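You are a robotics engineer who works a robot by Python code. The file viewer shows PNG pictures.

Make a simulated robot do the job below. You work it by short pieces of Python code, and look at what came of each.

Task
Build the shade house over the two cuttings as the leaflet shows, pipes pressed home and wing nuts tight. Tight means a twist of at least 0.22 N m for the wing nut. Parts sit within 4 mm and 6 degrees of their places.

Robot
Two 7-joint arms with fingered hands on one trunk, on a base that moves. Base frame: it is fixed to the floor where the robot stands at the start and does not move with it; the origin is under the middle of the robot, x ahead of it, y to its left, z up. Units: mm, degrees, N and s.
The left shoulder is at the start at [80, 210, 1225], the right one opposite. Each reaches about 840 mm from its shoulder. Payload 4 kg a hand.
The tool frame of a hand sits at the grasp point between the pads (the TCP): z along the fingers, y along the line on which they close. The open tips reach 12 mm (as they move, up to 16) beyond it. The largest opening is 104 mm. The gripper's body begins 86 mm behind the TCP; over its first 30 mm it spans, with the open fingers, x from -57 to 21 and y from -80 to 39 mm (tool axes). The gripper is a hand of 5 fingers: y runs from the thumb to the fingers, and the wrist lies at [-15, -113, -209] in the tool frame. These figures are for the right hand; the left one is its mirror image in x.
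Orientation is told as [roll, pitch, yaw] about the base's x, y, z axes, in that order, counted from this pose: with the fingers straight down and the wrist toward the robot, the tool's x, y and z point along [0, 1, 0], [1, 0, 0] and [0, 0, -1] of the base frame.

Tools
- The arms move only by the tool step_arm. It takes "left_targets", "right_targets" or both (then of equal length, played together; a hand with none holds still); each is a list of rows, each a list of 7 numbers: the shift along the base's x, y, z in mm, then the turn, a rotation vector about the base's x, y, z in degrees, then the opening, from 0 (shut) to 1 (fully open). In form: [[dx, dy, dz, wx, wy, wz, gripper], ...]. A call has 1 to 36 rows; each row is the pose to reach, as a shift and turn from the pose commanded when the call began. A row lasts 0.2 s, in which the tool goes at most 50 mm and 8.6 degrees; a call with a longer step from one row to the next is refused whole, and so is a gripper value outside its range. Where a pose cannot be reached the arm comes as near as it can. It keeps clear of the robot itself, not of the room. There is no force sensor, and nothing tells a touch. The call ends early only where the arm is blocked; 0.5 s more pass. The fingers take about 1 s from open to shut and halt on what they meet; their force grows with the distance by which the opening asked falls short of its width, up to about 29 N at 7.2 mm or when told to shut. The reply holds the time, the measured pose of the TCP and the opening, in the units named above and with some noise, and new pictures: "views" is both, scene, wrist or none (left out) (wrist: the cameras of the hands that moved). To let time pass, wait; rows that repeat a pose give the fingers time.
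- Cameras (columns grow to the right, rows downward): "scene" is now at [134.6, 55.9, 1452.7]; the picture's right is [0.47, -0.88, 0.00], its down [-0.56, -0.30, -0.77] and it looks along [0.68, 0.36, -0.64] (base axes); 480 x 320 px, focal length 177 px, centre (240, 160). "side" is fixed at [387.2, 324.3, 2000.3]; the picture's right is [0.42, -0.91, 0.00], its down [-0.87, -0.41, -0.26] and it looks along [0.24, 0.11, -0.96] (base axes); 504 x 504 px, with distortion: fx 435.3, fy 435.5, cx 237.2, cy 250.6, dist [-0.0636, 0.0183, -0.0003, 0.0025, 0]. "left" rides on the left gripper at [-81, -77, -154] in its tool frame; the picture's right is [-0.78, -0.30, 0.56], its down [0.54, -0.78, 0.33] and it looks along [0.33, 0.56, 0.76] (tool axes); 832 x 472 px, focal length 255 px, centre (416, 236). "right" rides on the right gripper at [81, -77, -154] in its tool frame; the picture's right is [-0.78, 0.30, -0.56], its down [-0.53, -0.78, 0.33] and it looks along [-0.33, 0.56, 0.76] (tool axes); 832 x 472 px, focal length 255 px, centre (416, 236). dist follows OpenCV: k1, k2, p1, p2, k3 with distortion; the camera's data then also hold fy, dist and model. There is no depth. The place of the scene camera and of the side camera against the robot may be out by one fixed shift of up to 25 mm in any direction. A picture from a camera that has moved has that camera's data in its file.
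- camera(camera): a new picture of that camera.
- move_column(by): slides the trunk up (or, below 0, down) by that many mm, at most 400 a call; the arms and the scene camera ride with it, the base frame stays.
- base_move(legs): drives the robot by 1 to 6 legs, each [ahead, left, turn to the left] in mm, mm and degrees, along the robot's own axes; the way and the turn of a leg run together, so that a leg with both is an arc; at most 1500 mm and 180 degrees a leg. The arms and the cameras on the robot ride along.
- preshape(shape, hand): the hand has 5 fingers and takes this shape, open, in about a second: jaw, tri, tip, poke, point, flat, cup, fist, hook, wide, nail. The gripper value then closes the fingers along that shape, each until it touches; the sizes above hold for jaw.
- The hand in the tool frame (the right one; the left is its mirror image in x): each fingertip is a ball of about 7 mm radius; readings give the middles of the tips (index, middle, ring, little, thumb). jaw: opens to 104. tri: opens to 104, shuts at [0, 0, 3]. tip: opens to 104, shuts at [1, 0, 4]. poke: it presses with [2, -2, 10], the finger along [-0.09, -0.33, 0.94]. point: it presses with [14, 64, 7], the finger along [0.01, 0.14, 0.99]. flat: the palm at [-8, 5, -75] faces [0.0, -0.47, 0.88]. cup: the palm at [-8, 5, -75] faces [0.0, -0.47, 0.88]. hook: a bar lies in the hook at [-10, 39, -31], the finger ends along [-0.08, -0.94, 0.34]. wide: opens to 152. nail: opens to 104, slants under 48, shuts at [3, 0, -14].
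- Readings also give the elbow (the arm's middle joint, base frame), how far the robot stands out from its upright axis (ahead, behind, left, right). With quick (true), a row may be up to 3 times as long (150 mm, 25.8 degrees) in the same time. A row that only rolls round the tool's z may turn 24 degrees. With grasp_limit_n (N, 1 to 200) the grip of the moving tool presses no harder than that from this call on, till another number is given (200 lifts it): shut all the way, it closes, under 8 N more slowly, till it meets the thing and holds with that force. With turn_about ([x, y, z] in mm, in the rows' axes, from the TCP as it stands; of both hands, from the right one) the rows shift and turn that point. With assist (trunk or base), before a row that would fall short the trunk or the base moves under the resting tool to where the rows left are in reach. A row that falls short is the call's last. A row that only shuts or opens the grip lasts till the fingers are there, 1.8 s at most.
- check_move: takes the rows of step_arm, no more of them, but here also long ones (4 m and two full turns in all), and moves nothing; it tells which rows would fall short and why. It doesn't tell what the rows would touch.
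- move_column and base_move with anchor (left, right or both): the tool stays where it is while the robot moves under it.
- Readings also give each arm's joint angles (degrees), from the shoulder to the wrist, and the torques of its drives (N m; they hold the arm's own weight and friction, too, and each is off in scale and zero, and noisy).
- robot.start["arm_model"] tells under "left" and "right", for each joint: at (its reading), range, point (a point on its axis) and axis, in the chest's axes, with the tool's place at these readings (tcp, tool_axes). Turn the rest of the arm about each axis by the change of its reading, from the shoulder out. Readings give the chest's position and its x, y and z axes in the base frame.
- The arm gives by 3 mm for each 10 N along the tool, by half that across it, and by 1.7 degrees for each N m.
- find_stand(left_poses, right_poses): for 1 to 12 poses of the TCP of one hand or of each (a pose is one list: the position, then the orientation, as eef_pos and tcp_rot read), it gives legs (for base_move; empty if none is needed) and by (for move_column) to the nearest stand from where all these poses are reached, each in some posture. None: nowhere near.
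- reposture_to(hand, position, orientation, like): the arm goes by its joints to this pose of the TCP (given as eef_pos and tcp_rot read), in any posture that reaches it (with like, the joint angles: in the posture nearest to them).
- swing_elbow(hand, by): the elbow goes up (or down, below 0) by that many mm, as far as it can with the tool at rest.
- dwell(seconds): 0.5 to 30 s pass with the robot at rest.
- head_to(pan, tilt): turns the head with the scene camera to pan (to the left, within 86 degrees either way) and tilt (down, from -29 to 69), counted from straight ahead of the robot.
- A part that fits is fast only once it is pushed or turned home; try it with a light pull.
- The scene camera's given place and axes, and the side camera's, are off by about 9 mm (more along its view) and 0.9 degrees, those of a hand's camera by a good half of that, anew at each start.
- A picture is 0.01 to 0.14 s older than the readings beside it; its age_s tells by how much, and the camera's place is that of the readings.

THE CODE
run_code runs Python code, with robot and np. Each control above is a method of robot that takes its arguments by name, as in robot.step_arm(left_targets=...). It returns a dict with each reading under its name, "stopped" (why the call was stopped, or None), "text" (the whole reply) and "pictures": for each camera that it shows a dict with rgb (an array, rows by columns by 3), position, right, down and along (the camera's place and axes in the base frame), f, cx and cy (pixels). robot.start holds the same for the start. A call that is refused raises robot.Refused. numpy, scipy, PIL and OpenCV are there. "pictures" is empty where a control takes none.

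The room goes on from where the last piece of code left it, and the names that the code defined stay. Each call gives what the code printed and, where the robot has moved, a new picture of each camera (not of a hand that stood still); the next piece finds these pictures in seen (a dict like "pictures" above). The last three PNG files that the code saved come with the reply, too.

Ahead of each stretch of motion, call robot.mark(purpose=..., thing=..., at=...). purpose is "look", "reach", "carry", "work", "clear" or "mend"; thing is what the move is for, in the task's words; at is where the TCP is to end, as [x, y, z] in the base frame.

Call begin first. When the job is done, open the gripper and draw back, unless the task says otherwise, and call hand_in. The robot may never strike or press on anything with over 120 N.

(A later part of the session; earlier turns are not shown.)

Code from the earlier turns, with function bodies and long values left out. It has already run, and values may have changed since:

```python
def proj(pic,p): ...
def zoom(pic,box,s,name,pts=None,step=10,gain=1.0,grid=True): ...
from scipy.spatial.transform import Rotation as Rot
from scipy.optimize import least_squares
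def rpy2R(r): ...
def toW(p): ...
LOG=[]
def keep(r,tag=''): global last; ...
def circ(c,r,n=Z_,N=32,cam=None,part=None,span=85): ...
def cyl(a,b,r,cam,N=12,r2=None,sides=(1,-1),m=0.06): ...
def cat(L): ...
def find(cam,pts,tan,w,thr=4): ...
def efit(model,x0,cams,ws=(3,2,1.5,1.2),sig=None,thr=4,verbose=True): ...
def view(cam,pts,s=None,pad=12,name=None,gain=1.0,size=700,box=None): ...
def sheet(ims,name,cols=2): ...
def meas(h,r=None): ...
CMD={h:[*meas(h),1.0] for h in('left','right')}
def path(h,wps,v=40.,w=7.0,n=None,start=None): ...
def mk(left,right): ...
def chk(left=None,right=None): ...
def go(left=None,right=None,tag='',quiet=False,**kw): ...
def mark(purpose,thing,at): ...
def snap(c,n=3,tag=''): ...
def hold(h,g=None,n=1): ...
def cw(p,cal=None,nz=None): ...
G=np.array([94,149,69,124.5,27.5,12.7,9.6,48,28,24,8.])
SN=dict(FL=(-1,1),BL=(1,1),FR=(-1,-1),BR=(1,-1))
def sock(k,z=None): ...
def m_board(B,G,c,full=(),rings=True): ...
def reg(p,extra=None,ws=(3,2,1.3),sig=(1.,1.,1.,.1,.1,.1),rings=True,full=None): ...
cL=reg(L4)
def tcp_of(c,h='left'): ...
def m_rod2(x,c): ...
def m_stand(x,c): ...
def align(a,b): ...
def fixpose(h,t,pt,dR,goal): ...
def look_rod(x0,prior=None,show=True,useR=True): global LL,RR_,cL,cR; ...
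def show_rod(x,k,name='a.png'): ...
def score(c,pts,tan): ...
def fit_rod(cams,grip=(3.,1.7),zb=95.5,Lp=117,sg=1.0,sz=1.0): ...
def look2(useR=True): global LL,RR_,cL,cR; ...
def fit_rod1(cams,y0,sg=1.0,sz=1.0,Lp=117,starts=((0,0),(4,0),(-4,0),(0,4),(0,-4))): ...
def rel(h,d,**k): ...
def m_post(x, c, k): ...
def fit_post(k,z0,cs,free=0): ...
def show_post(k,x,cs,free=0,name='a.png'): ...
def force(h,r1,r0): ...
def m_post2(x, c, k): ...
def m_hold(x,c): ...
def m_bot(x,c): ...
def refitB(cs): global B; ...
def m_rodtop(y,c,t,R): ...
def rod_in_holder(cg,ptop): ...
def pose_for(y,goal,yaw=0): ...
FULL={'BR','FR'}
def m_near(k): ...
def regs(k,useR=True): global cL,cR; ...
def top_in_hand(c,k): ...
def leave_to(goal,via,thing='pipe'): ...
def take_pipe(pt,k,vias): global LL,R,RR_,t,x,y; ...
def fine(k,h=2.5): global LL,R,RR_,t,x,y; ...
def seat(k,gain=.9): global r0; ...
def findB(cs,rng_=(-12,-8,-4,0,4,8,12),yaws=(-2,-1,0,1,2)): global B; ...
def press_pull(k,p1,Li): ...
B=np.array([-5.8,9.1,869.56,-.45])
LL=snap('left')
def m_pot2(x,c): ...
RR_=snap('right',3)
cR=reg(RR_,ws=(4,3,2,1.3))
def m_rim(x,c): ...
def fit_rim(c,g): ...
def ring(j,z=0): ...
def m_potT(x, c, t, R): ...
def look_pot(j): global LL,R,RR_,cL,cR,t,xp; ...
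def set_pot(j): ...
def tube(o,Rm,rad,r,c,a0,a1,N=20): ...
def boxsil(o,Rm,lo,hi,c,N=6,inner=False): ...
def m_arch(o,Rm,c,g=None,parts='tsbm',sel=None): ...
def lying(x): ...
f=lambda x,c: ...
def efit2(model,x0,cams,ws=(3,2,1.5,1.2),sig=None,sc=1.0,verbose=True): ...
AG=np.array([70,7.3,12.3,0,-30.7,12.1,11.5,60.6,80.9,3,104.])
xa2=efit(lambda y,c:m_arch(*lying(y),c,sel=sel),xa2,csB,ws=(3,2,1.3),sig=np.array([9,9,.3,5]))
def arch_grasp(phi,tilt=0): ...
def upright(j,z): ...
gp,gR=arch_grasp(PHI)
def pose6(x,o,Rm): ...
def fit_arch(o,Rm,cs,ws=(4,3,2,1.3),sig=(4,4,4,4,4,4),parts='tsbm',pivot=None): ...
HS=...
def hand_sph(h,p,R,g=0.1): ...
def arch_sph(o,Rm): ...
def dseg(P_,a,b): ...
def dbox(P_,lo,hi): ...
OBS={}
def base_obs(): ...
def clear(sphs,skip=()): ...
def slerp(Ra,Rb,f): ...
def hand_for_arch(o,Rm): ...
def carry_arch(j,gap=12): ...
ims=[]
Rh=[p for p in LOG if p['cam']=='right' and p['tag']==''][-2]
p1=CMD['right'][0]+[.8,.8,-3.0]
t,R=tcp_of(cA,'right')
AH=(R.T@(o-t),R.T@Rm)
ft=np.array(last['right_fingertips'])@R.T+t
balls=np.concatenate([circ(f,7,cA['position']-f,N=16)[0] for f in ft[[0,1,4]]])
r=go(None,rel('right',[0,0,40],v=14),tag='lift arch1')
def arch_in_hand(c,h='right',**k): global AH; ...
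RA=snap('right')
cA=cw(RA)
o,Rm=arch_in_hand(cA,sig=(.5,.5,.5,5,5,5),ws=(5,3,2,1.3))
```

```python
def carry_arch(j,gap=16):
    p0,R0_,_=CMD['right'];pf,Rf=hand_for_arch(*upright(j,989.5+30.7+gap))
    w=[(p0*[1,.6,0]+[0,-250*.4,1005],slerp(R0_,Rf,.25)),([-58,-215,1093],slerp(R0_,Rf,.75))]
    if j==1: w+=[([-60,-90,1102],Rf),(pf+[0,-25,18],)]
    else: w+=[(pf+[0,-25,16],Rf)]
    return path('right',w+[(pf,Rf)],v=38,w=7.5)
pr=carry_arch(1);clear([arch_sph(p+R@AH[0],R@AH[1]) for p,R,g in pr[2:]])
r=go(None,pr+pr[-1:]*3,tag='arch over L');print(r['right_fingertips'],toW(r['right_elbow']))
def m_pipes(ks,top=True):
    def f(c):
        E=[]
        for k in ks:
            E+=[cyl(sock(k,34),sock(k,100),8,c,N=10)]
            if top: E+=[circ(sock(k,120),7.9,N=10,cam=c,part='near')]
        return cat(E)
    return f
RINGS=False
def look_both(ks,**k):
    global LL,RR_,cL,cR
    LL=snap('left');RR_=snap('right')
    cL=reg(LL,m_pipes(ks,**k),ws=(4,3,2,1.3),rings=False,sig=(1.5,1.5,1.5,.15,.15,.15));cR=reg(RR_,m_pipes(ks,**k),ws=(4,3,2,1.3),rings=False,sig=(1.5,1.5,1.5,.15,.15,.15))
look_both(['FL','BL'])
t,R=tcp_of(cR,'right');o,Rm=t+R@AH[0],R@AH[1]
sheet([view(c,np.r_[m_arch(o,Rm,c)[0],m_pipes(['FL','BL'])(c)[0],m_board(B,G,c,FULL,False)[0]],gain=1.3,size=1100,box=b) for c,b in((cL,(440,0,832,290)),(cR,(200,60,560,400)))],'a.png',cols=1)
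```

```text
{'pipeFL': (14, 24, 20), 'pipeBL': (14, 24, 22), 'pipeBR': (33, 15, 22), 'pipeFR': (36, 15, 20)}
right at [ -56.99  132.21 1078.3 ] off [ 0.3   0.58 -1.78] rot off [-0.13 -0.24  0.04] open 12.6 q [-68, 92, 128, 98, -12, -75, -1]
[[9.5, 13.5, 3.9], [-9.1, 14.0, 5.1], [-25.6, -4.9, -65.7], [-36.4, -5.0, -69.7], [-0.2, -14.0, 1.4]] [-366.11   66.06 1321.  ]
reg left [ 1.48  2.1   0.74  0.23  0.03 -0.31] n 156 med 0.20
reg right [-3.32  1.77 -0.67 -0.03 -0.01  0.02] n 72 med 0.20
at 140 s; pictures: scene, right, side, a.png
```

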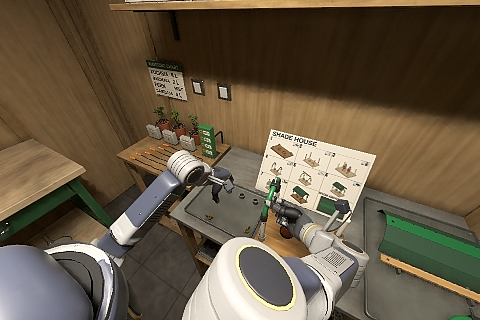

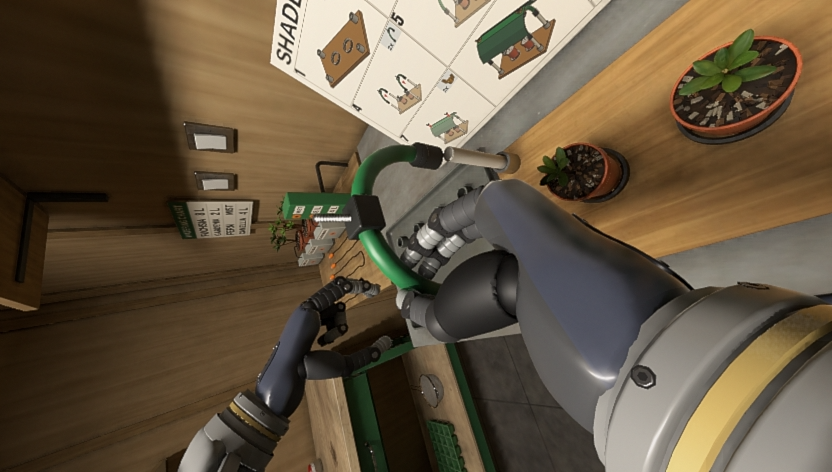

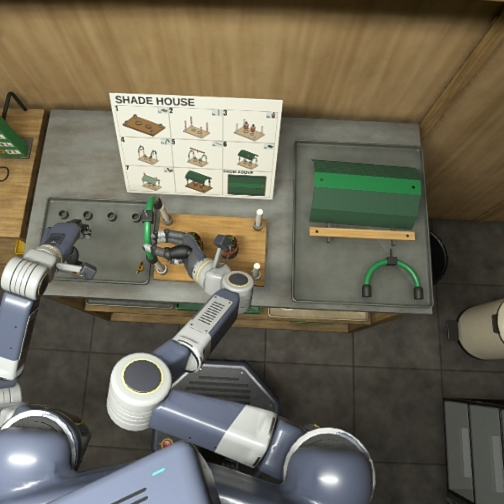

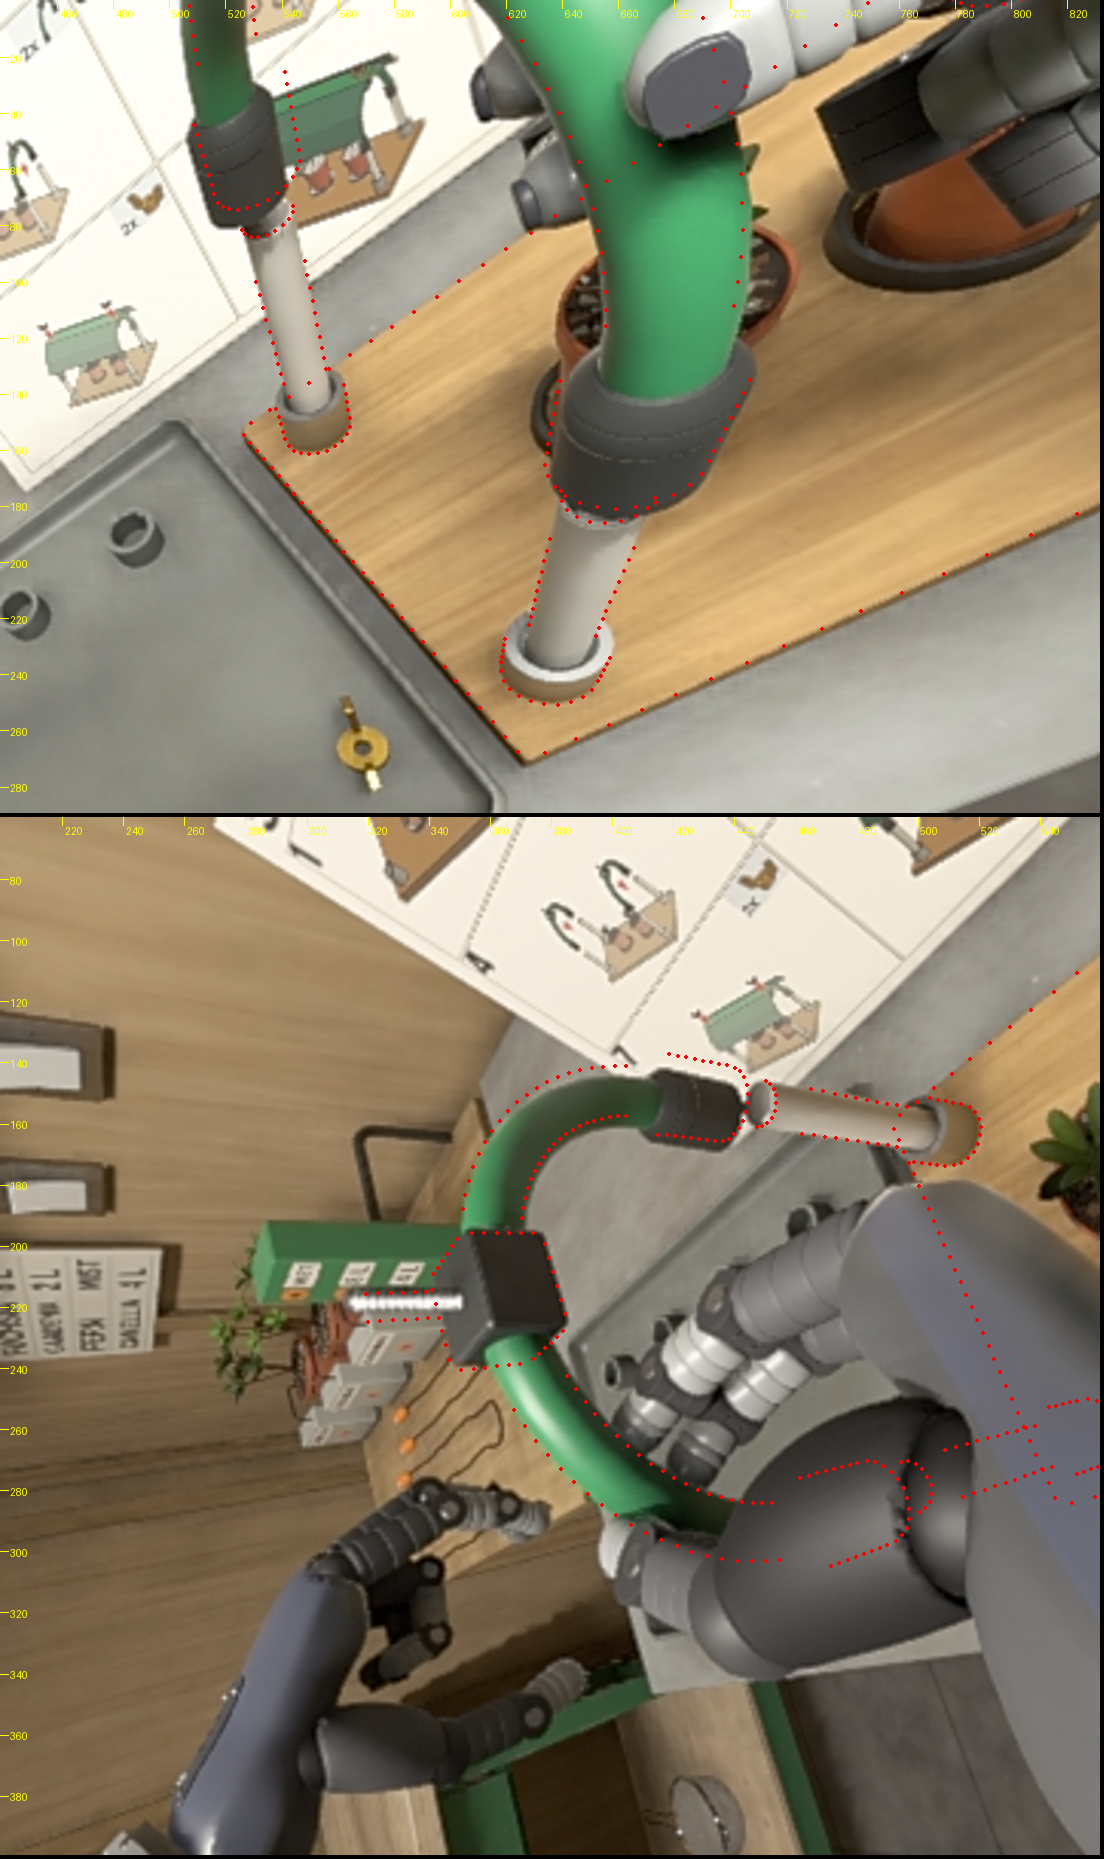

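```python
def occluded(c,pts,S,pad=0):
    o=c['position'];d=pts-o;Ln=np.linalg.norm(d,axis=1);e=d/Ln[:,None];v=S[:,:3]-o
    s=e@v.T;d2=(v*v).sum(1)[None]-s*s
    return ((d2<(S[:,3]+pad)[None]**2)&(s>0)&(s<Ln[:,None]-S[None,:,3]*1.0-3)).any(1)
def pipe_sph(): return np.array([[*sock(k,z),8.] for k in SN for z in np.arange(30,118,6)])
POTS={1:ring(1,57.5),-1:ring(-1,57.5)}
def pot_sph(): return np.array([[*(POTS[j]-[0,0,d]),r_] for j in(1,-1) for d,r_ in((10,24),(24,23),(38,21),(-35,18))])
def m_static(c,ks=tuple(SN),tops=()):
    E=[m_board(B,G,c,FULL,False),m_pipes(ks,False)(c)]+[circ(sock(k,120),7.9,N=10,cam=c,part='near') for k in tops]
    E+=[circ(POTS[j],26.2,N=30) for j in(1,-1)]
    return cat(E)
def joint(pics,obj,x0,sig,ws=(5,3,2,1.3,1),occ=None,static=m_static,keepnz=True,cs=(1.2,.12),verbose=True,selfocc=None):
    n=len(x0);x=np.r_[x0,np.concatenate([p.get('nz',np.zeros(6)) if keepnz else np.zeros(6) for p in pics])]
    pri=np.r_[x0,np.zeros(6*len(pics))];sg=np.r_[sig,np.tile([cs[0]]*3+[cs[1]]*3,len(pics))]
    hs={h:hand_sph(h,*meas(h,pics[0]['rd']),pics[0]['rd'][h+'_opening']/104) for h in('left','right')}
    for w in ws:
        D=[]
        for i,p in enumerate(pics):
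            c=cw(p,nz=x[n+6*i:n+6*i+6]);S=np.concatenate([hs[h] for h in hs if h!=p['cam']]+[pipe_sph(),pot_sph()]+([occ(x[:n])] if occ else []))
            sp,st=static(c);e,nn,ok=find(c,sp,st,min(w,3));ok&=~occluded(c,sp,S)
            op,ot=obj(x[:n],c);e2,n2,ok2=find(c,op,ot,w);ok2&=~occluded(c,op,np.concatenate([hs[h] for h in hs if h!=p['cam']]+[pipe_sph()]))
            D.append((sp[ok],e[ok],nn[ok],e2[ok2],n2[ok2],ok2))
        def f(x):
            r=[]
            for i,(p,(sp,e,nn,e2,n2,ok2)) in enumerate(zip(pics,D)):
                c=cw(p,nz=x[n+6*i:n+6*i+6])
                if len(sp): r.append(((proj(c,sp)-e)*nn).sum(1)/.5)
                if ok2.any(): r.append(((proj(c,obj(x[:n],c)[0][ok2])-e2)*n2).sum(1)/.5)
            r=np.concatenate(r);k=max(1,w*.7);return np.r_[np.sign(r)*k*np.sqrt(np.log1p((r/k)**2)),(x-pri)/sg]
        s=least_squares(f,x,max_nfev=8);x=s.x
    for i,p in enumerate(pics): p['nz']=x[n+6*i:n+6*i+6].copy()
    if verbose: print('joint',x[:n],'med %.2f'%(np.median(np.abs(s.fun))*.5),[(p['cam'],p['nz'].round(1).tolist(),len(d[0]),int(d[5].sum())) for p,d in zip(pics,D)])
    return x[:n]
def arch_joint(o,Rm,pics,sig=(3,3,3,3,3,3),ws=(6,4,3,2,1.3,1),**k):
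    sel={};pv=o+Rm@gp
    def ps(x):
        Q=Rot.from_rotvec(np.radians(x[3:6])).as_matrix();return pv+Q@(o-pv)+x[:3],Q@Rm
    x=joint(pics,lambda x,c:m_arch(*ps(x),c,sel=sel),np.zeros(6),np.array(sig,float),ws=ws,occ=lambda x:arch_sph(*ps(x)),**k);return ps(x)
def arch_report(o,Rm,j):
    for s,k in((1,'F'),(-1,'B')):
        k+='L' if j==1 else 'R';m=o+Rm@[s*70,0,AG[4]];print(k,'mouth minus pipe top',m-sock(k,120))
    print('turn needed',np.degrees(Rot.from_matrix(upright(j,0)[1]@Rm.T).as_rotvec()))
# where the pots really stand
Pp=[p for p in LOG if p['cam']=='left' and 119<p['rd']['time']<121][-1];cP=reg(Pp,rings=False)
for j in(1,-1): POTS[j]=fit_rim(cP,POTS[j]);print('pot off its ring by',POTS[j]-ring(j,57.5))
o,Rm=arch_joint(o,Rm,[LL,RR_]);arch_report(o,Rm,1)
def show_both(obj,boxes,name='a.png',gain=1.3,size=900,cols=2):
    sheet([view(c,np.r_[obj(c)[0],m_static(c)[0]],gain=gain,size=size,box=b) for c,b in zip((cw(LL),cw(RR_)),boxes)],name,cols=cols)
show_both(lambda c:m_arch(o,Rm,c),[(480,0,760,280),(290,110,560,320)])
```

```text
Traceback (most recent call last):
  File "code72", line 45, in <module>
    Pp=[p for p in LOG if p['cam']=='left' and 119<p['rd']['time']<121][-1];cP=reg(Pp,rings=False)
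       ~~~~~~~~~~~~~~~~~~~~~~~~~~~~~~~~~~~~~~~~~~~~~~~~~~~~~~~~~~~~~~~~^^^^
IndexError: list index out of range
at 140 s; pictures: none, as the robot has not moved
```

```python
Pp=[p for p in LOG if p['cam']=='left' and p['tag']=='above arch1'][-1];cP=reg(Pp,m_pipes(['FL','BL']),rings=False,ws=(4,3,2,1.3))
POTS[1]=fit_rim(cP,POTS[1])
Pq=[p for p in LOG if p['cam']=='left' and 116.5<p['rd']['time']<118 and 'nz' in p][-1];POTS[-1]=fit_rim(reg(Pq,rings=False),POTS[-1])
for j in(1,-1): print('pot off its ring by',POTS[j]-ring(j,57.5))
o,Rm=arch_joint(o,Rm,[LL,RR_]);arch_report(o,Rm,1)
def show_both(obj,boxes,name='a.png',gain=1.3,size=900,cols=2):
    sheet([view(c,np.r_[obj(c)[0],m_static(c)[0]],gain=gain,size=size,box=b) for c,b in zip((cw(LL),cw(RR_)),boxes)],name,cols=cols)
show_both(lambda c:m_arch(o,Rm,c),[(480,0,760,280),(290,110,640,320)])
```

```text
reg left [ 0.65 -0.95 -0.85 -0.18 -0.03 -0.03] n 169 med 0.16
rim [ -2.36  50.75 922.04] 35
reg left [-1.12  0.45  0.06  0.05  0.05 -0.32] n 132 med 0.23
rim [ -4.71 -39.13 924.5 ] 34
pot off its ring by [ 3.06 -6.35 -5.02]
pot off its ring by [ 1.46 -0.23 -2.56]
joint [0.74 0.27 0.42 0.8  1.77 1.24] med 0.23 [('left', [1.5, 0.3, 0.4, -0.0, -0.0, -0.2], 148, 75), ('right', [-3.2, 1.5, 0.2, 0.0, -0.1, 0.1], 84, 118)]
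FL mouth minus pipe top [-3.14  1.75 18.07]
BL mouth minus pipe top [-3.17  4.98 14.05]
turn needed [-0.55 -1.65 -1.31]
at 140 s; pictures: a.png
```

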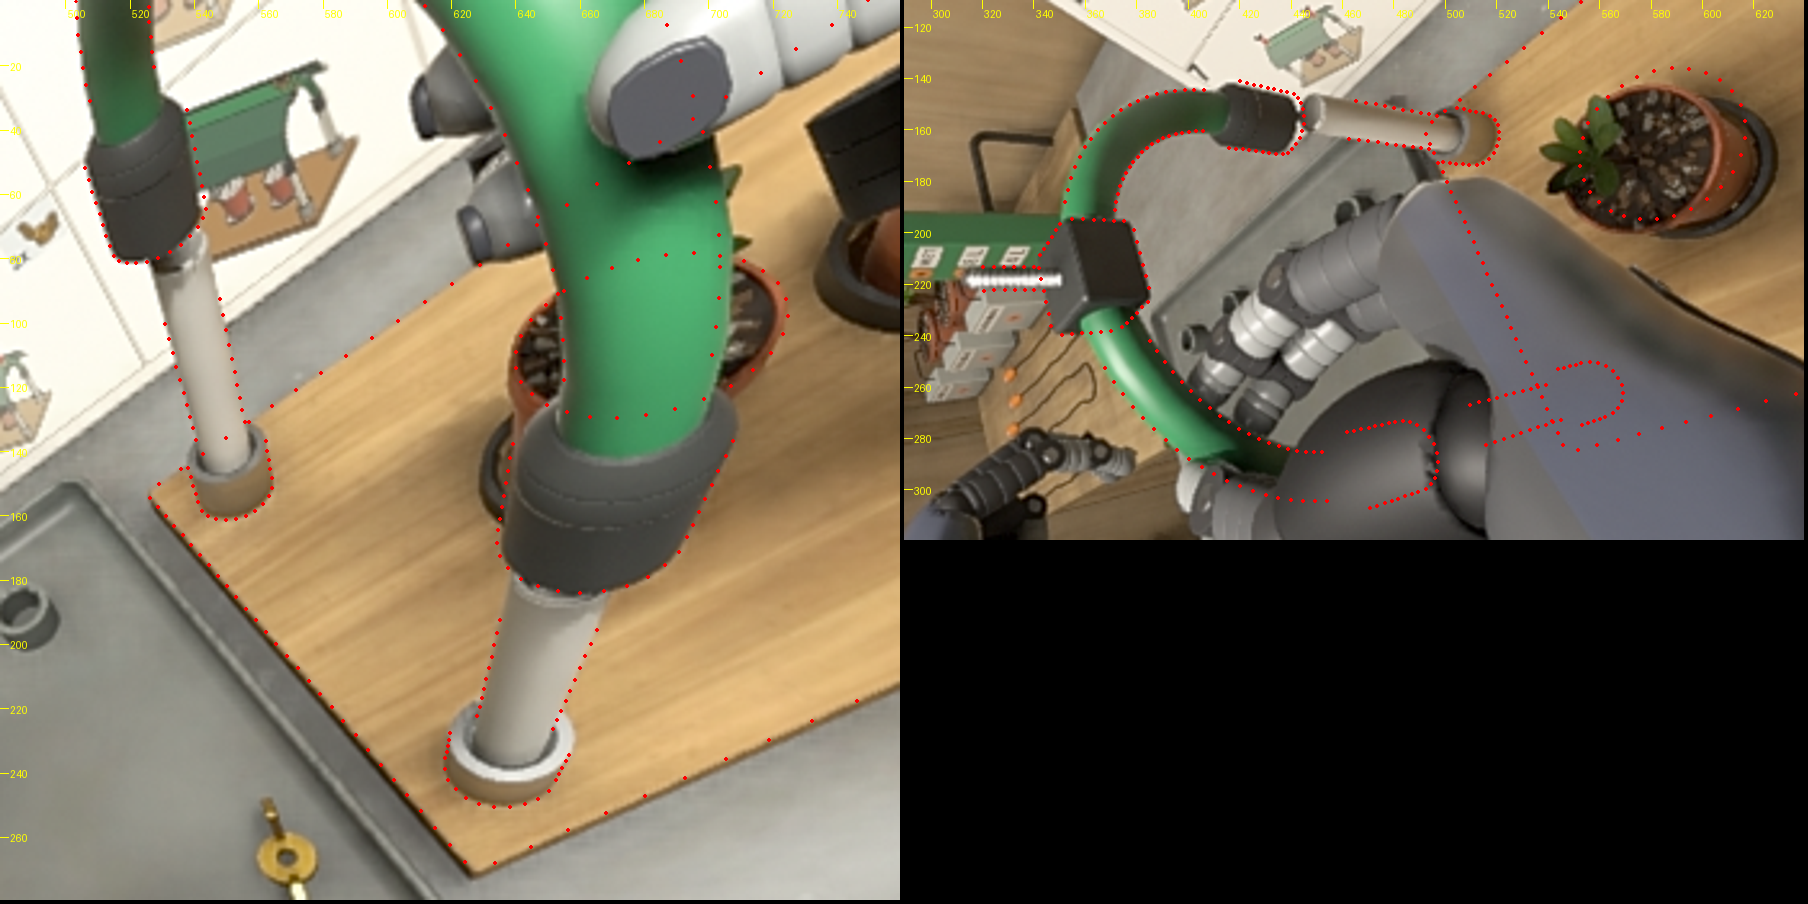

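```python
for j in(1,-1):
    z=B[2]+57.8;out=[]
    cs=[cP,cw(RR_)] if j==1 else [cw(Pq),cw(RR_)]
    for a in(-1.5,0,1.5):
        for b_ in(-1.5,0,1.5):
            x=efit(lambda x,c:circ(np.r_[x,z],26.2,N=50),ring(j)[:2]+[a,b_],cs,ws=(1.5,1),verbose=False);out.append((sum(score(c,*circ(np.r_[x,z],26.2,N=50)) for c in cs),x))
    s,x=max(out,key=lambda o:o[0]);POTS[j]=np.r_[x,z];print('pot off its ring by',POTS[j]-ring(j,57.8),round(s))
o,Rm=arch_joint(o,Rm,[LL,RR_],ws=(3,2,1.3,1));arch_report(o,Rm,1)
show_both(lambda c:m_arch(o,Rm,c),[(480,0,760,280),(290,0,832,320)],size=1000)
```

```text
pot off its ring by [0.79 0.05 0.  ] 35
pot off its ring by [-0.2  -1.04  0.  ] 57
joint [-0.02 -0.04 -0.48  0.02 -0.02 -0.02] med 0.21 [('left', [2.0, 0.5, 0.7, -0.0, -0.0, -0.2], 147, 76), ('right', [-2.6, 1.5, 0.3, 0.0, -0.2, 0.1], 93, 118)]
FL mouth minus pipe top [-3.12  1.75 17.59]
BL mouth minus pipe top [-3.15  4.93 13.62]
turn needed [-0.57 -1.63 -1.3 ]
at 140 s; pictures: none, as the robot has not moved
```

```python
def arch_fix(o,Rm,j,gap,gain=1.0):
    t,R=tcp_of(cw(RR_),'right');og,Rg_=upright(j,B[2]+120-AG[4]+gap)
    dR=Rot.from_rotvec(gain*Rot.from_matrix(Rg_@Rm.T).as_rotvec()).as_matrix()
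    m=o+Rm@[0,0,AG[4]];mg=og+Rg_@[0,0,AG[4]];goal=m+(mg-m)*[gain,gain,1]
    global AH;AH=(R.T@(o-t),R.T@Rm)
    return fixpose('right',t,m,dR,goal)
def arch_look(j,boxes,name='a.png'):
    global LL,RR_,o,Rm
    nl=LL['nz'];nr=RR_['nz'];LL=snap('left');RR_=snap('right');LL['nz']=nl*.5;RR_['nz']=nr*.5
    t,R=tcp_of(cw(RR_),'right');o,Rm=t+R@AH[0],R@AH[1]
    o,Rm=arch_joint(o,Rm,[LL,RR_]);arch_report(o,Rm,j);show_both(lambda c:m_arch(o,Rm,c),boxes,name)
p,R=arch_fix(o,Rm,1,4)
pr=path('right',[(p,R)],n=3);r=go(None,pr+pr[-1:]*2,tag='arch rim L')
BX=[(490,20,730,260),(380,115,530,200)];arch_look(1,BX,'b.png')
```

```text
right at [ -58.12  131.05 1066.9 ] off [-1.78  0.85 -0.15] rot off [-0.29  0.04  0.24] open 12.5 q [-69, 90, 129, 98, -8, -74, -4]
joint [ 0.63 -0.3   0.14  0.52 -0.77  0.45] med 0.27 [('left', [0.9, 0.2, -0.2, -0.0, 0.0, -0.2], 145, 92), ('right', [-1.6, 0.5, -1.8, -0.0, -0.2, -0.2], 83, 118)]
FL mouth minus pipe top [-0.05 -1.77  3.69]
BL mouth minus pipe top [-0.02 -0.45  4.87]
turn needed [-0.46  0.48 -0.54]
at 141 s; pictures: scene, right, side, b.png
```

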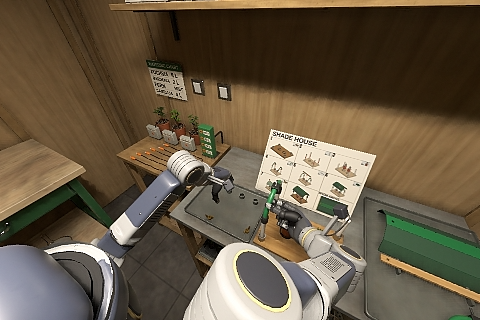

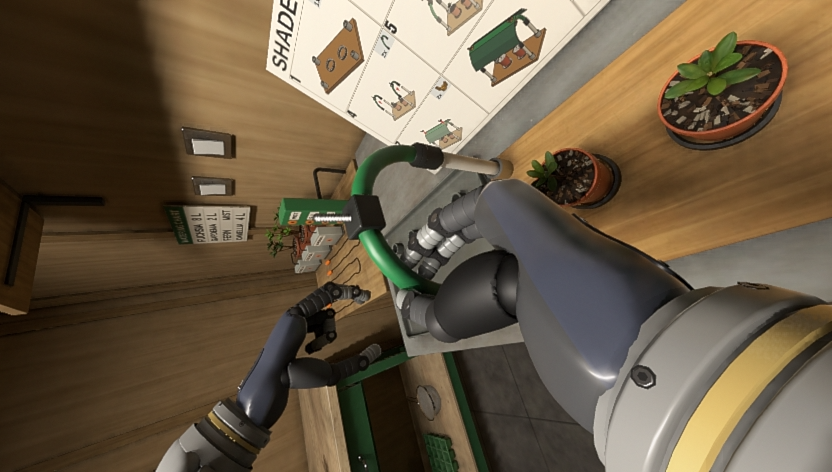

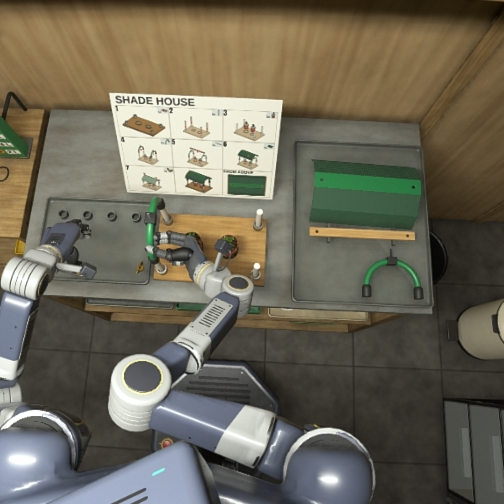

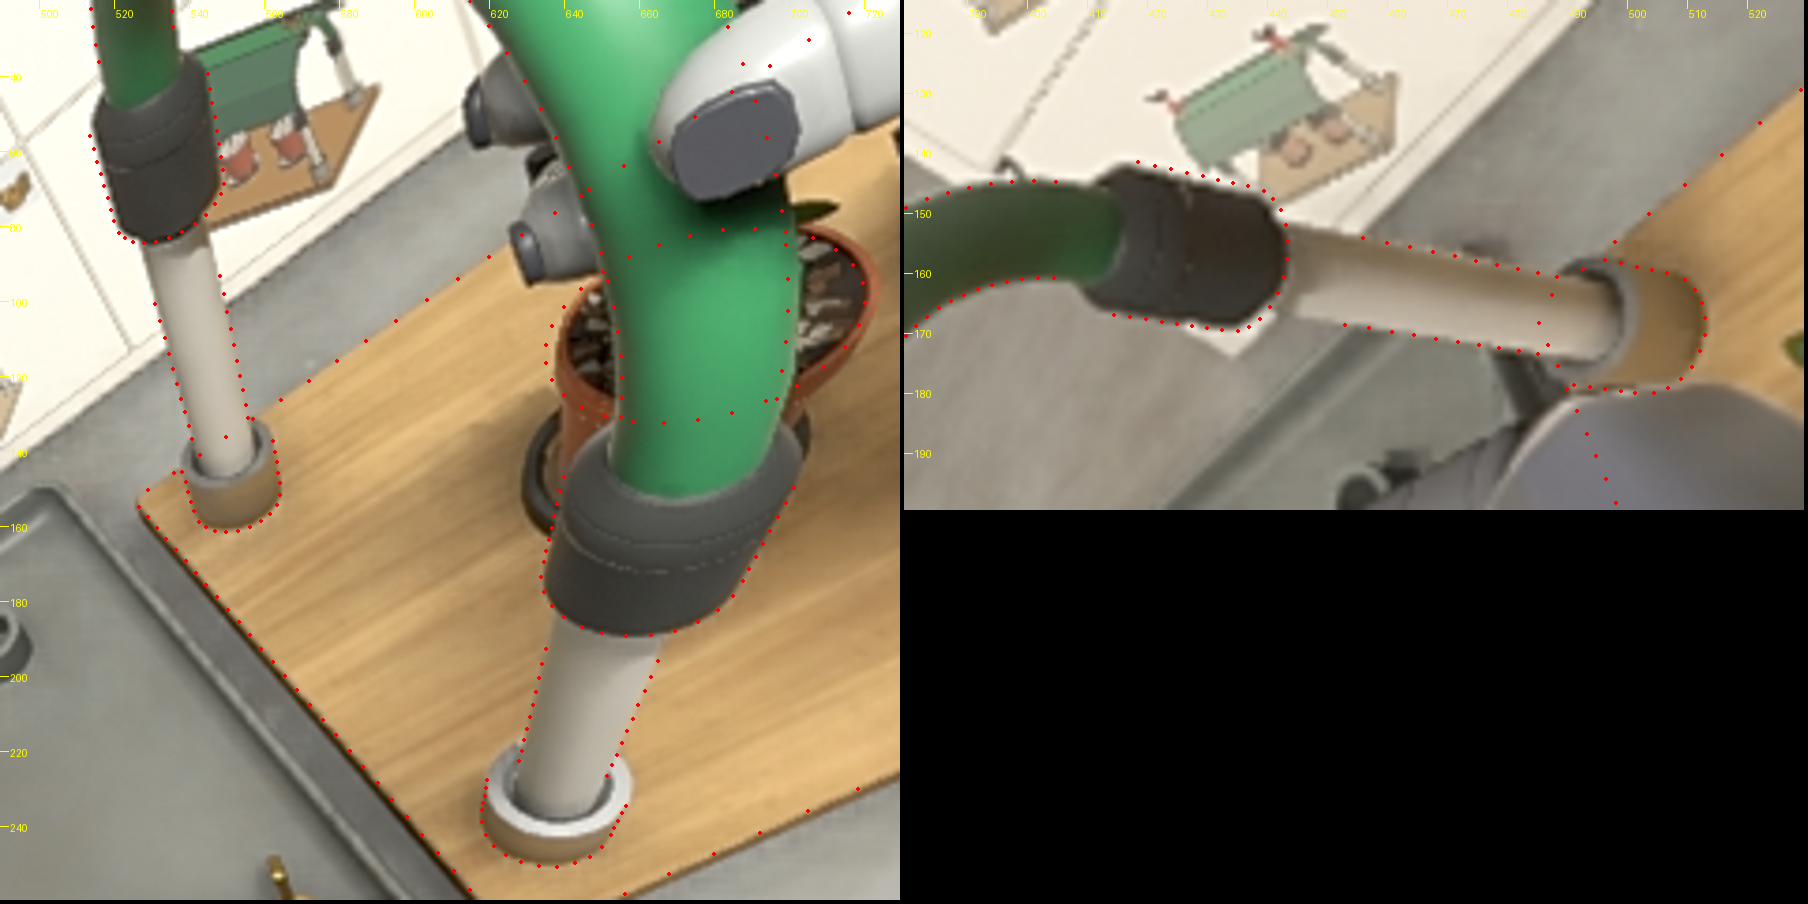

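```python
p,R=arch_fix(o,Rm,1,2.5,gain=.9)
mark('work','arch',p-[0,0,26])
pr=[(p,R,0.)]*3;pr+=path('right',[(p-[0,0,13],)],v=3.5,start=pr[-1]);r=go(None,pr,tag='arch on L');print(r['right_fingertips'])
arch_look(1,BX,'a.png')
```

```text
right at [ -57.39  131.51 1052.4 ] off [-1.63 -0.69 -0.3 ] rot off [-0.06  0.12  0.01] open 12.8 q [-70, 86, 128, 97, -6, -73, -1]
[[8.3, 13.1, 3.4], [-8.1, 12.8, 4.1], [-25.6, -4.9, -65.7], [-36.4, -5.0, -69.7], [0.4, -13.7, 2.8]]
joint [ 0.31 -0.64  1.39  0.39 -1.06  0.37] med 0.28 [('left', [0.7, 0.2, 0.1, -0.1, 0.1, -0.2], 141, 121), ('right', [-1.3, -0.3, -1.4, 0.0, -0.3, -0.2], 83, 116)]
FL mouth minus pipe top [  0.28  -1.13 -10.09]
BL mouth minus pipe top [ 0.31 -0.31 -8.02]
turn needed [-0.48  0.85 -0.34]
at 143 s; pictures: scene, right, side, a.png
```

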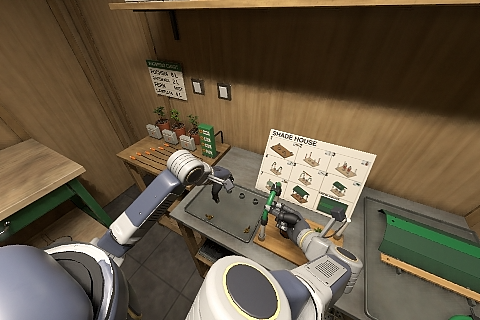

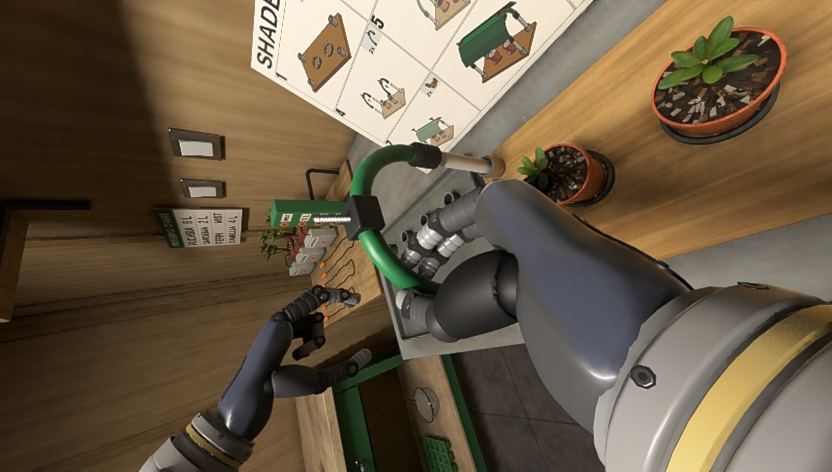

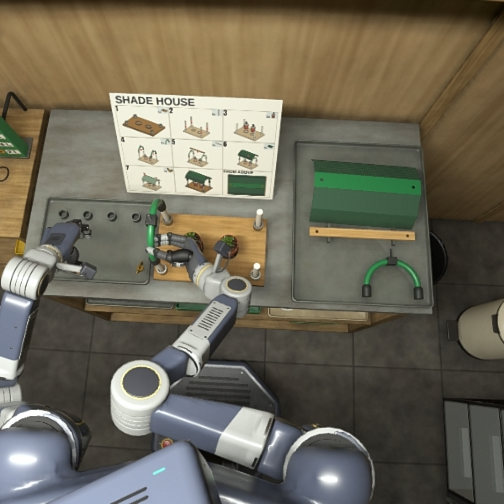

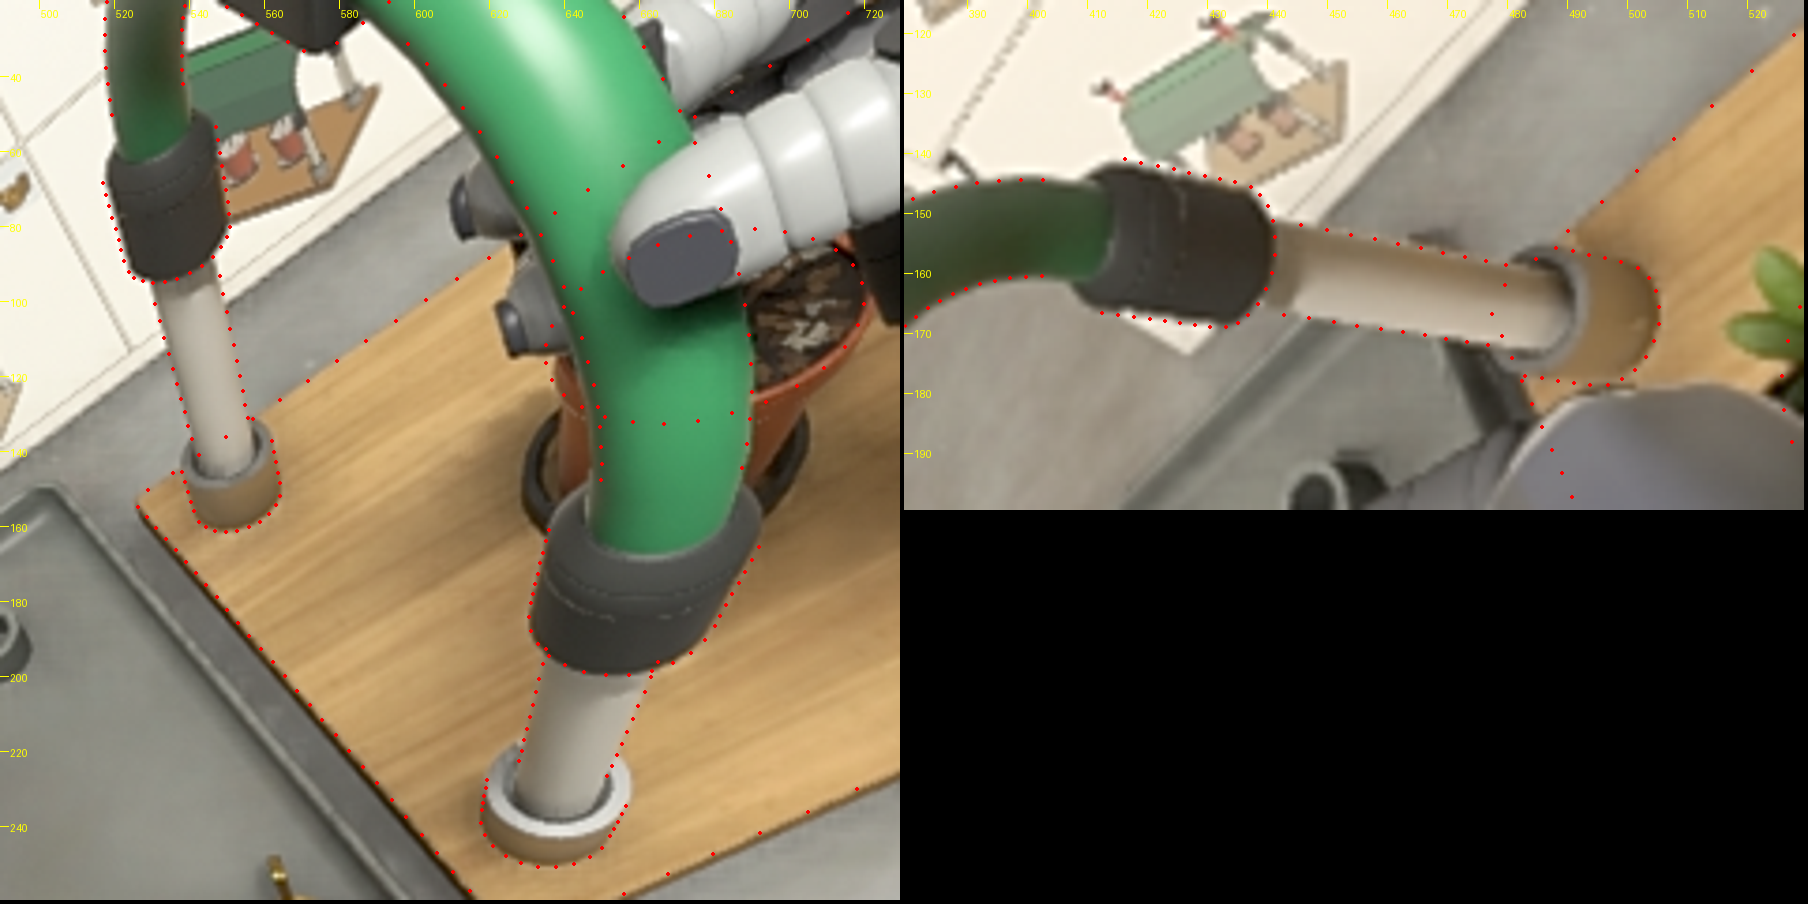

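```python
p,R=arch_fix(o,Rm,1,-23,gain=1.)
r0=last;pr=path('right',[(p,R)],v=3.5);r=go(None,pr,tag='arch down L');print(r['right_fingertips'],force('right',r,r0))
arch_look(1,BX,'b.png')
```

```text
right at [ -55.55  133.35 1041.5 ] off [-0.59 -0.51  1.93] rot off [ 0.23 -0.3  -0.06] open 12.7 q [-70, 85, 128, 95, -4, -72, -1]
[[8.3, 13.1, 3.4], [-8.1, 12.8, 4.1], [-25.6, -4.9, -65.7], [-36.4, -5.0, -69.7], [0.4, -13.7, 2.8]] [ 0.81  0.65 -3.48]
joint [-2.41  0.03  1.2  -0.74  0.01  0.24] med 0.26 [('left', [0.1, 0.7, 0.9, -0.1, -0.1, -0.2], 129, 135), ('right', [0.0, 1.8, -1.5, -0.1, -0.3, -0.2], 83, 111)]
FL mouth minus pipe top [  1.34  -0.51 -21.28]
BL mouth minus pipe top [  1.38  -0.3  -20.19]
turn needed [ 0.44  0.44 -0.08]
at 144 s; pictures: scene, right, side, b.png
```

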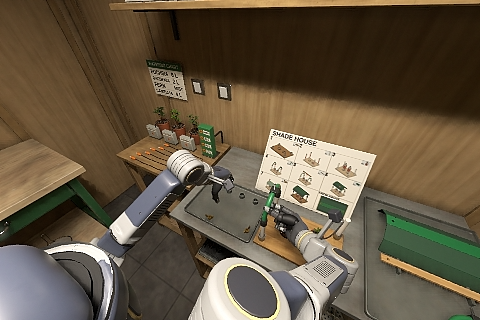

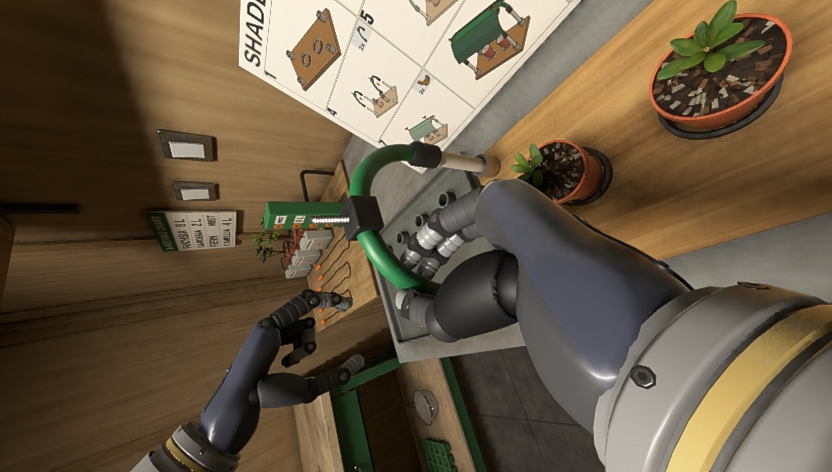

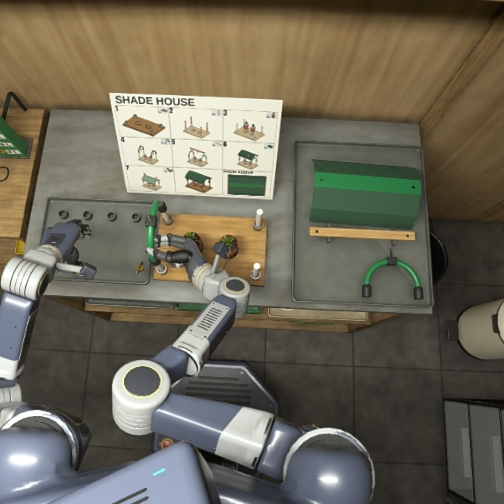

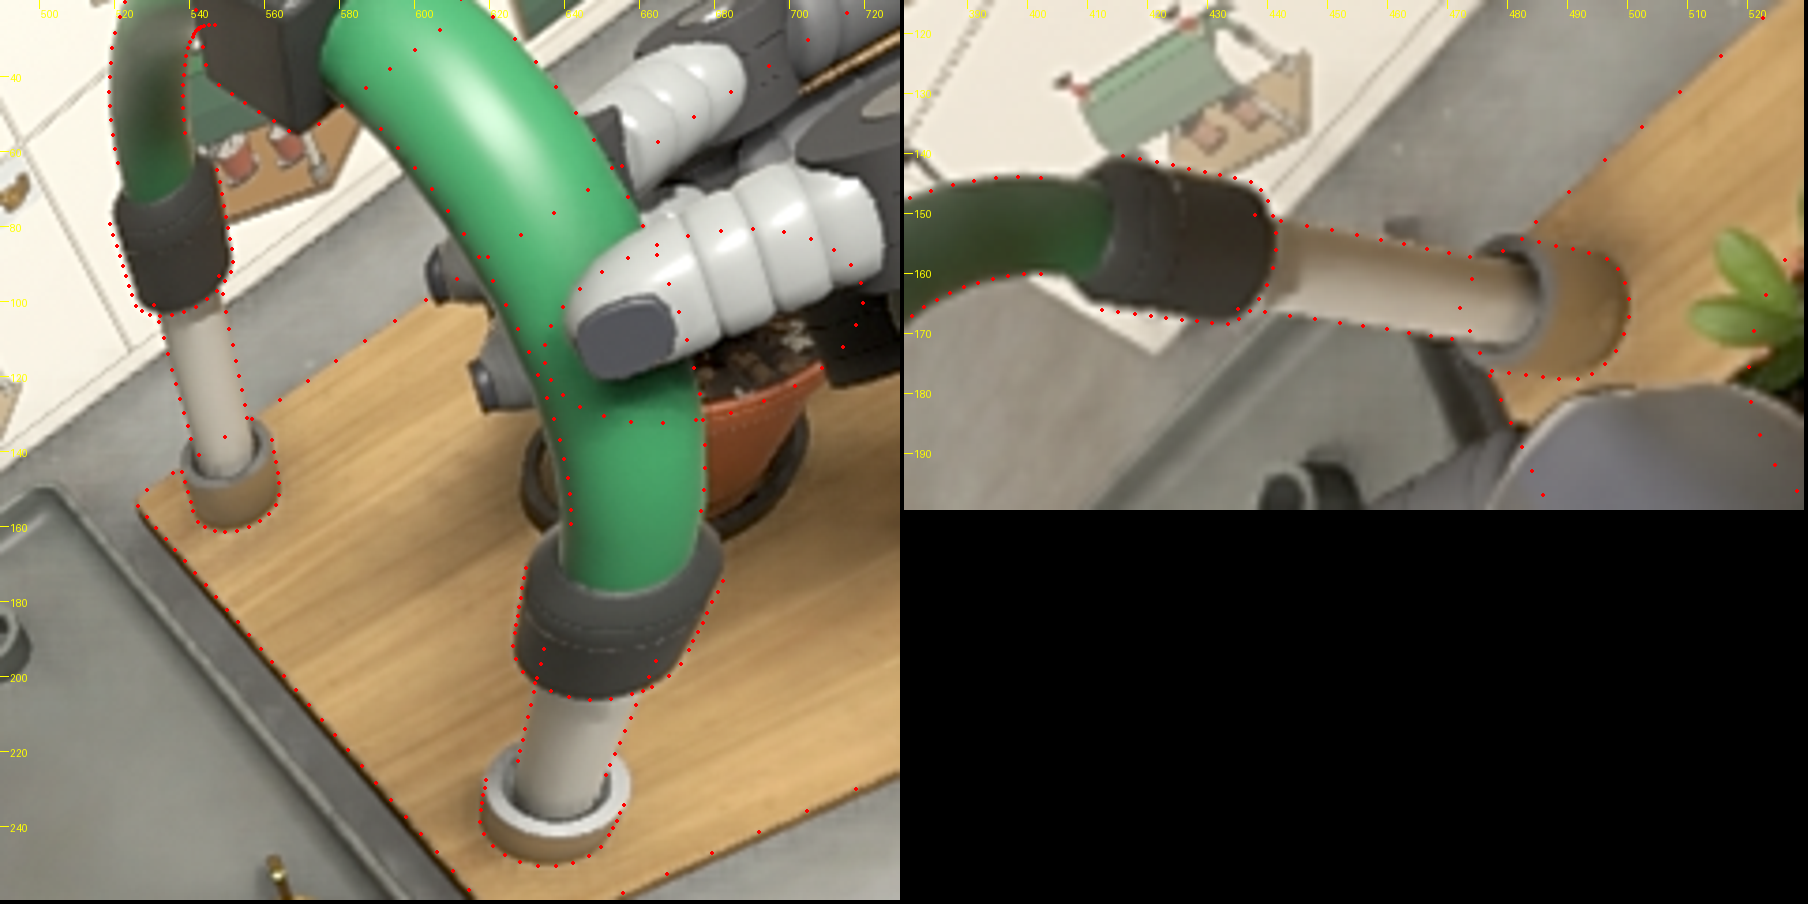

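```python
oL,RmL=o.copy(),Rm.copy()
OBS['archL']=lambda P_,S=arch_sph(oL,RmL):(np.linalg.norm(P_[:,None]-S[None,:,:3],axis=2)-S[None,:,3]).min(1)
cs=[cw(p) for p in LOG if p['cam']=='right' and p['tag']=='' and 126<p['rd']['time']<134];sel={}
xa2,_=efit2(lambda y,c:m_arch(*lying(y),c,sel=sel),np.r_[xa2[:2],869,0],cs,ws=(4,3,2,1.3),sig=np.array([9,9,.1,5]),sc=2)
def to_arch(xa):
    o2,Rm2=lying(xa);Pg=np.r_[(o2+Rm2@gp)[:2]+[1.5,.7],869.6];Rg=Rm2@gR;p0,R0_,_=CMD['right']
    return path('right',[(p0+[0,-40,6],None,.35),(p0+[0,-110,50],),([-58,-200,1095],slerp(R0_,Rg,.25)),([-50,Pg[1]+50,1030],slerp(R0_,Rg,.75)),(Pg+[0,0,85],Rg,.38),(Pg+[0,0,50],Rg,.38)],v=40,w=7.5,start=(p0,R0_,.35)),Pg,Rg
pr,Pg2,Rg2=to_arch(xa2)
RP=rpy2R([0,0,-90+B[3]]);blk=oL+RmL@[0,0,70.7];print(blk)
pl=path('left',[([-45,255,1115],rpy2R([0,0,-50]),.45),(blk+[0,30,66],RP,.42),(blk+[0,0,52],RP,.42)],v=25,w=6)
pl=[tuple(CMD['left'])]*4+pl;print(len(pl),len(pr))
clear([hand_sph('right',*q) for q in pr[1:]]);clear([hand_sph('left',*q) for q in pl])
D=mk(pl,pr);print('hand to hand',min((np.linalg.norm(hand_sph('left',*a)[:,None,:3]-hand_sph('right',*b)[None,:,:3],axis=2)-HS[:,3][:,None]-HS[:,3][None]).min() for a,b in zip(D['left'],D['right'])))
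r=chk(pl,pr)
```

```text
fit [ -86.33 -485.69  868.97    0.59] cam shifts [[0.1, -0.1, -0.1], [0.1, 0.2, -1.8], [-0.1, 0.0, -1.6], [-0.0, -0.1, -1.4]]
[  -4.24  134.02 1070.22]
22 26
{'pot1': (30, 0, 3), 'pipeFR': (34, 4, 4), 'archL': (34, 0, 1), 'pot-1': (46, 0, 4), 'bench': (50, 24, 0)}
{'archL': (17, 20, 0)}
hand to hand 141.0627429200498
every row is in reach
left fingertips at the last pose, as now bent (base frame): [[599.0, 607.0, 1118.0], [616.0, 614.0, 1118.0], [616.0, 657.0, 1177.0], [627.0, 662.0, 1184.0], [583.0, 672.0, 1120.0]]
right fingertips at the last pose, as now bent (base frame): [[780.0, 89.0, 916.0], [763.0, 94.0, 916.0], [752.0, 116.0, 986.0], [741.0, 120.0, 990.0], [779.0, 117.0, 917.0]]
at 144 s; pictures: scene, side
```

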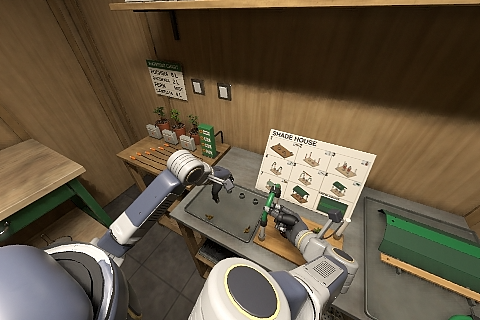

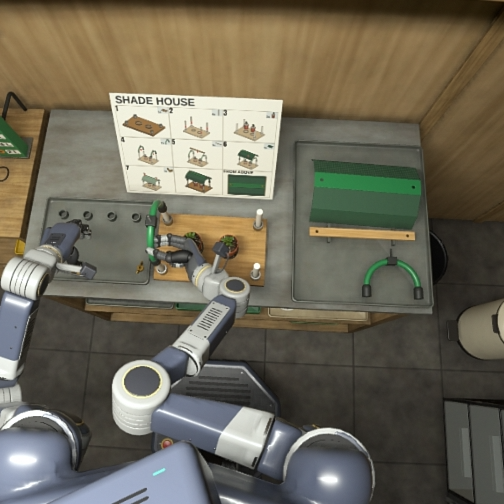

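```python
mark('clear','arch',CMD['right'][0]+[0,-110,50])
go(None,hold('right',.35),quiet=True,views='none')
t,R=tcp_of(cw(RR_),'right');AH=(R.T@(o-t),R.T@Rm);arch_look(1,BX,'b.png');oL,RmL=o.copy(),Rm.copy()
pr,Pg2,Rg2=to_arch(xa2);blk=oL+RmL@[0,0,70.7]
pl=[tuple(CMD['left'])]*4+path('left',[([-45,255,1115],rpy2R([0,0,-50]),.45),(blk+[0,30,66],RP,.42),(blk+[0,0,52],RP,.42)],v=25,w=6)
mark('reach','arch',blk+[0,0,3])
r=go(pl,pr,tag='above crown L');print(toW(r['right_elbow']),toW(r['left_elbow']))
LL=snap('left')
o,Rm=arch_joint(oL,RmL,[LL],sig=(1,1,1.5,.5,.5,.3),ws=(4,3,2,1.3,1));arch_report(o,Rm,1);cL=cw(LL);t,R=tcp_of(cL);print('block in tool',R.T@(o+Rm@[0,0,70.7]-t))
view(cL,np.r_[m_arch(o,Rm,cL)[0],m_static(cL)[0]],gain=1.4,size=1200,box=(330,130,680,450),name='a.png')
```

```text
joint [-0.06 -0.77  1.82  0.11 -0.33 -0.22] med 0.29 [('left', [-0.2, 0.4, 0.6, -0.1, -0.1, -0.2], 127, 127), ('right', [0.5, 1.1, -1.9, 0.1, -0.3, -0.2], 85, 112)]
FL mouth minus pipe top [  1.61  -0.49 -21.8 ]
BL mouth minus pipe top [  1.64  -0.78 -20.49]
turn needed [0.67 0.53 0.12]
left at [  -4.03  134.59 1123.7 ] off [0.1  0.39 1.9 ] rot off [0.   0.3  0.25] open 44.4 q [34, 74, -57, 68, 95, -95, -58]
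right at [ -42.42 -431.26  920.  ] off [-2.02 -0.36  0.4 ] rot off [0.34 0.11 0.11] open 40.0 q [-14, 62, 77, 54, -97, -86, 94]
[-207.75 -133.12 1157.9 ] [-230.79  377.83 1208.1 ]
joint [-0.   -0.3   0.77  0.23  0.34  0.1 ] med 0.17 [('left', [0.5, -1.0, 2.2, -0.1, -0.1, -0.2], 256, 92)]
FL mouth minus pipe top [  1.16  -0.51 -20.94]
BL mouth minus pipe top [  1.19  -0.56 -20.47]
turn needed [0.44 0.19 0.02]
block in tool [ 0.04 -2.45 50.56]
at 152 s; pictures: scene, right, left, side, b.png, a.png
```

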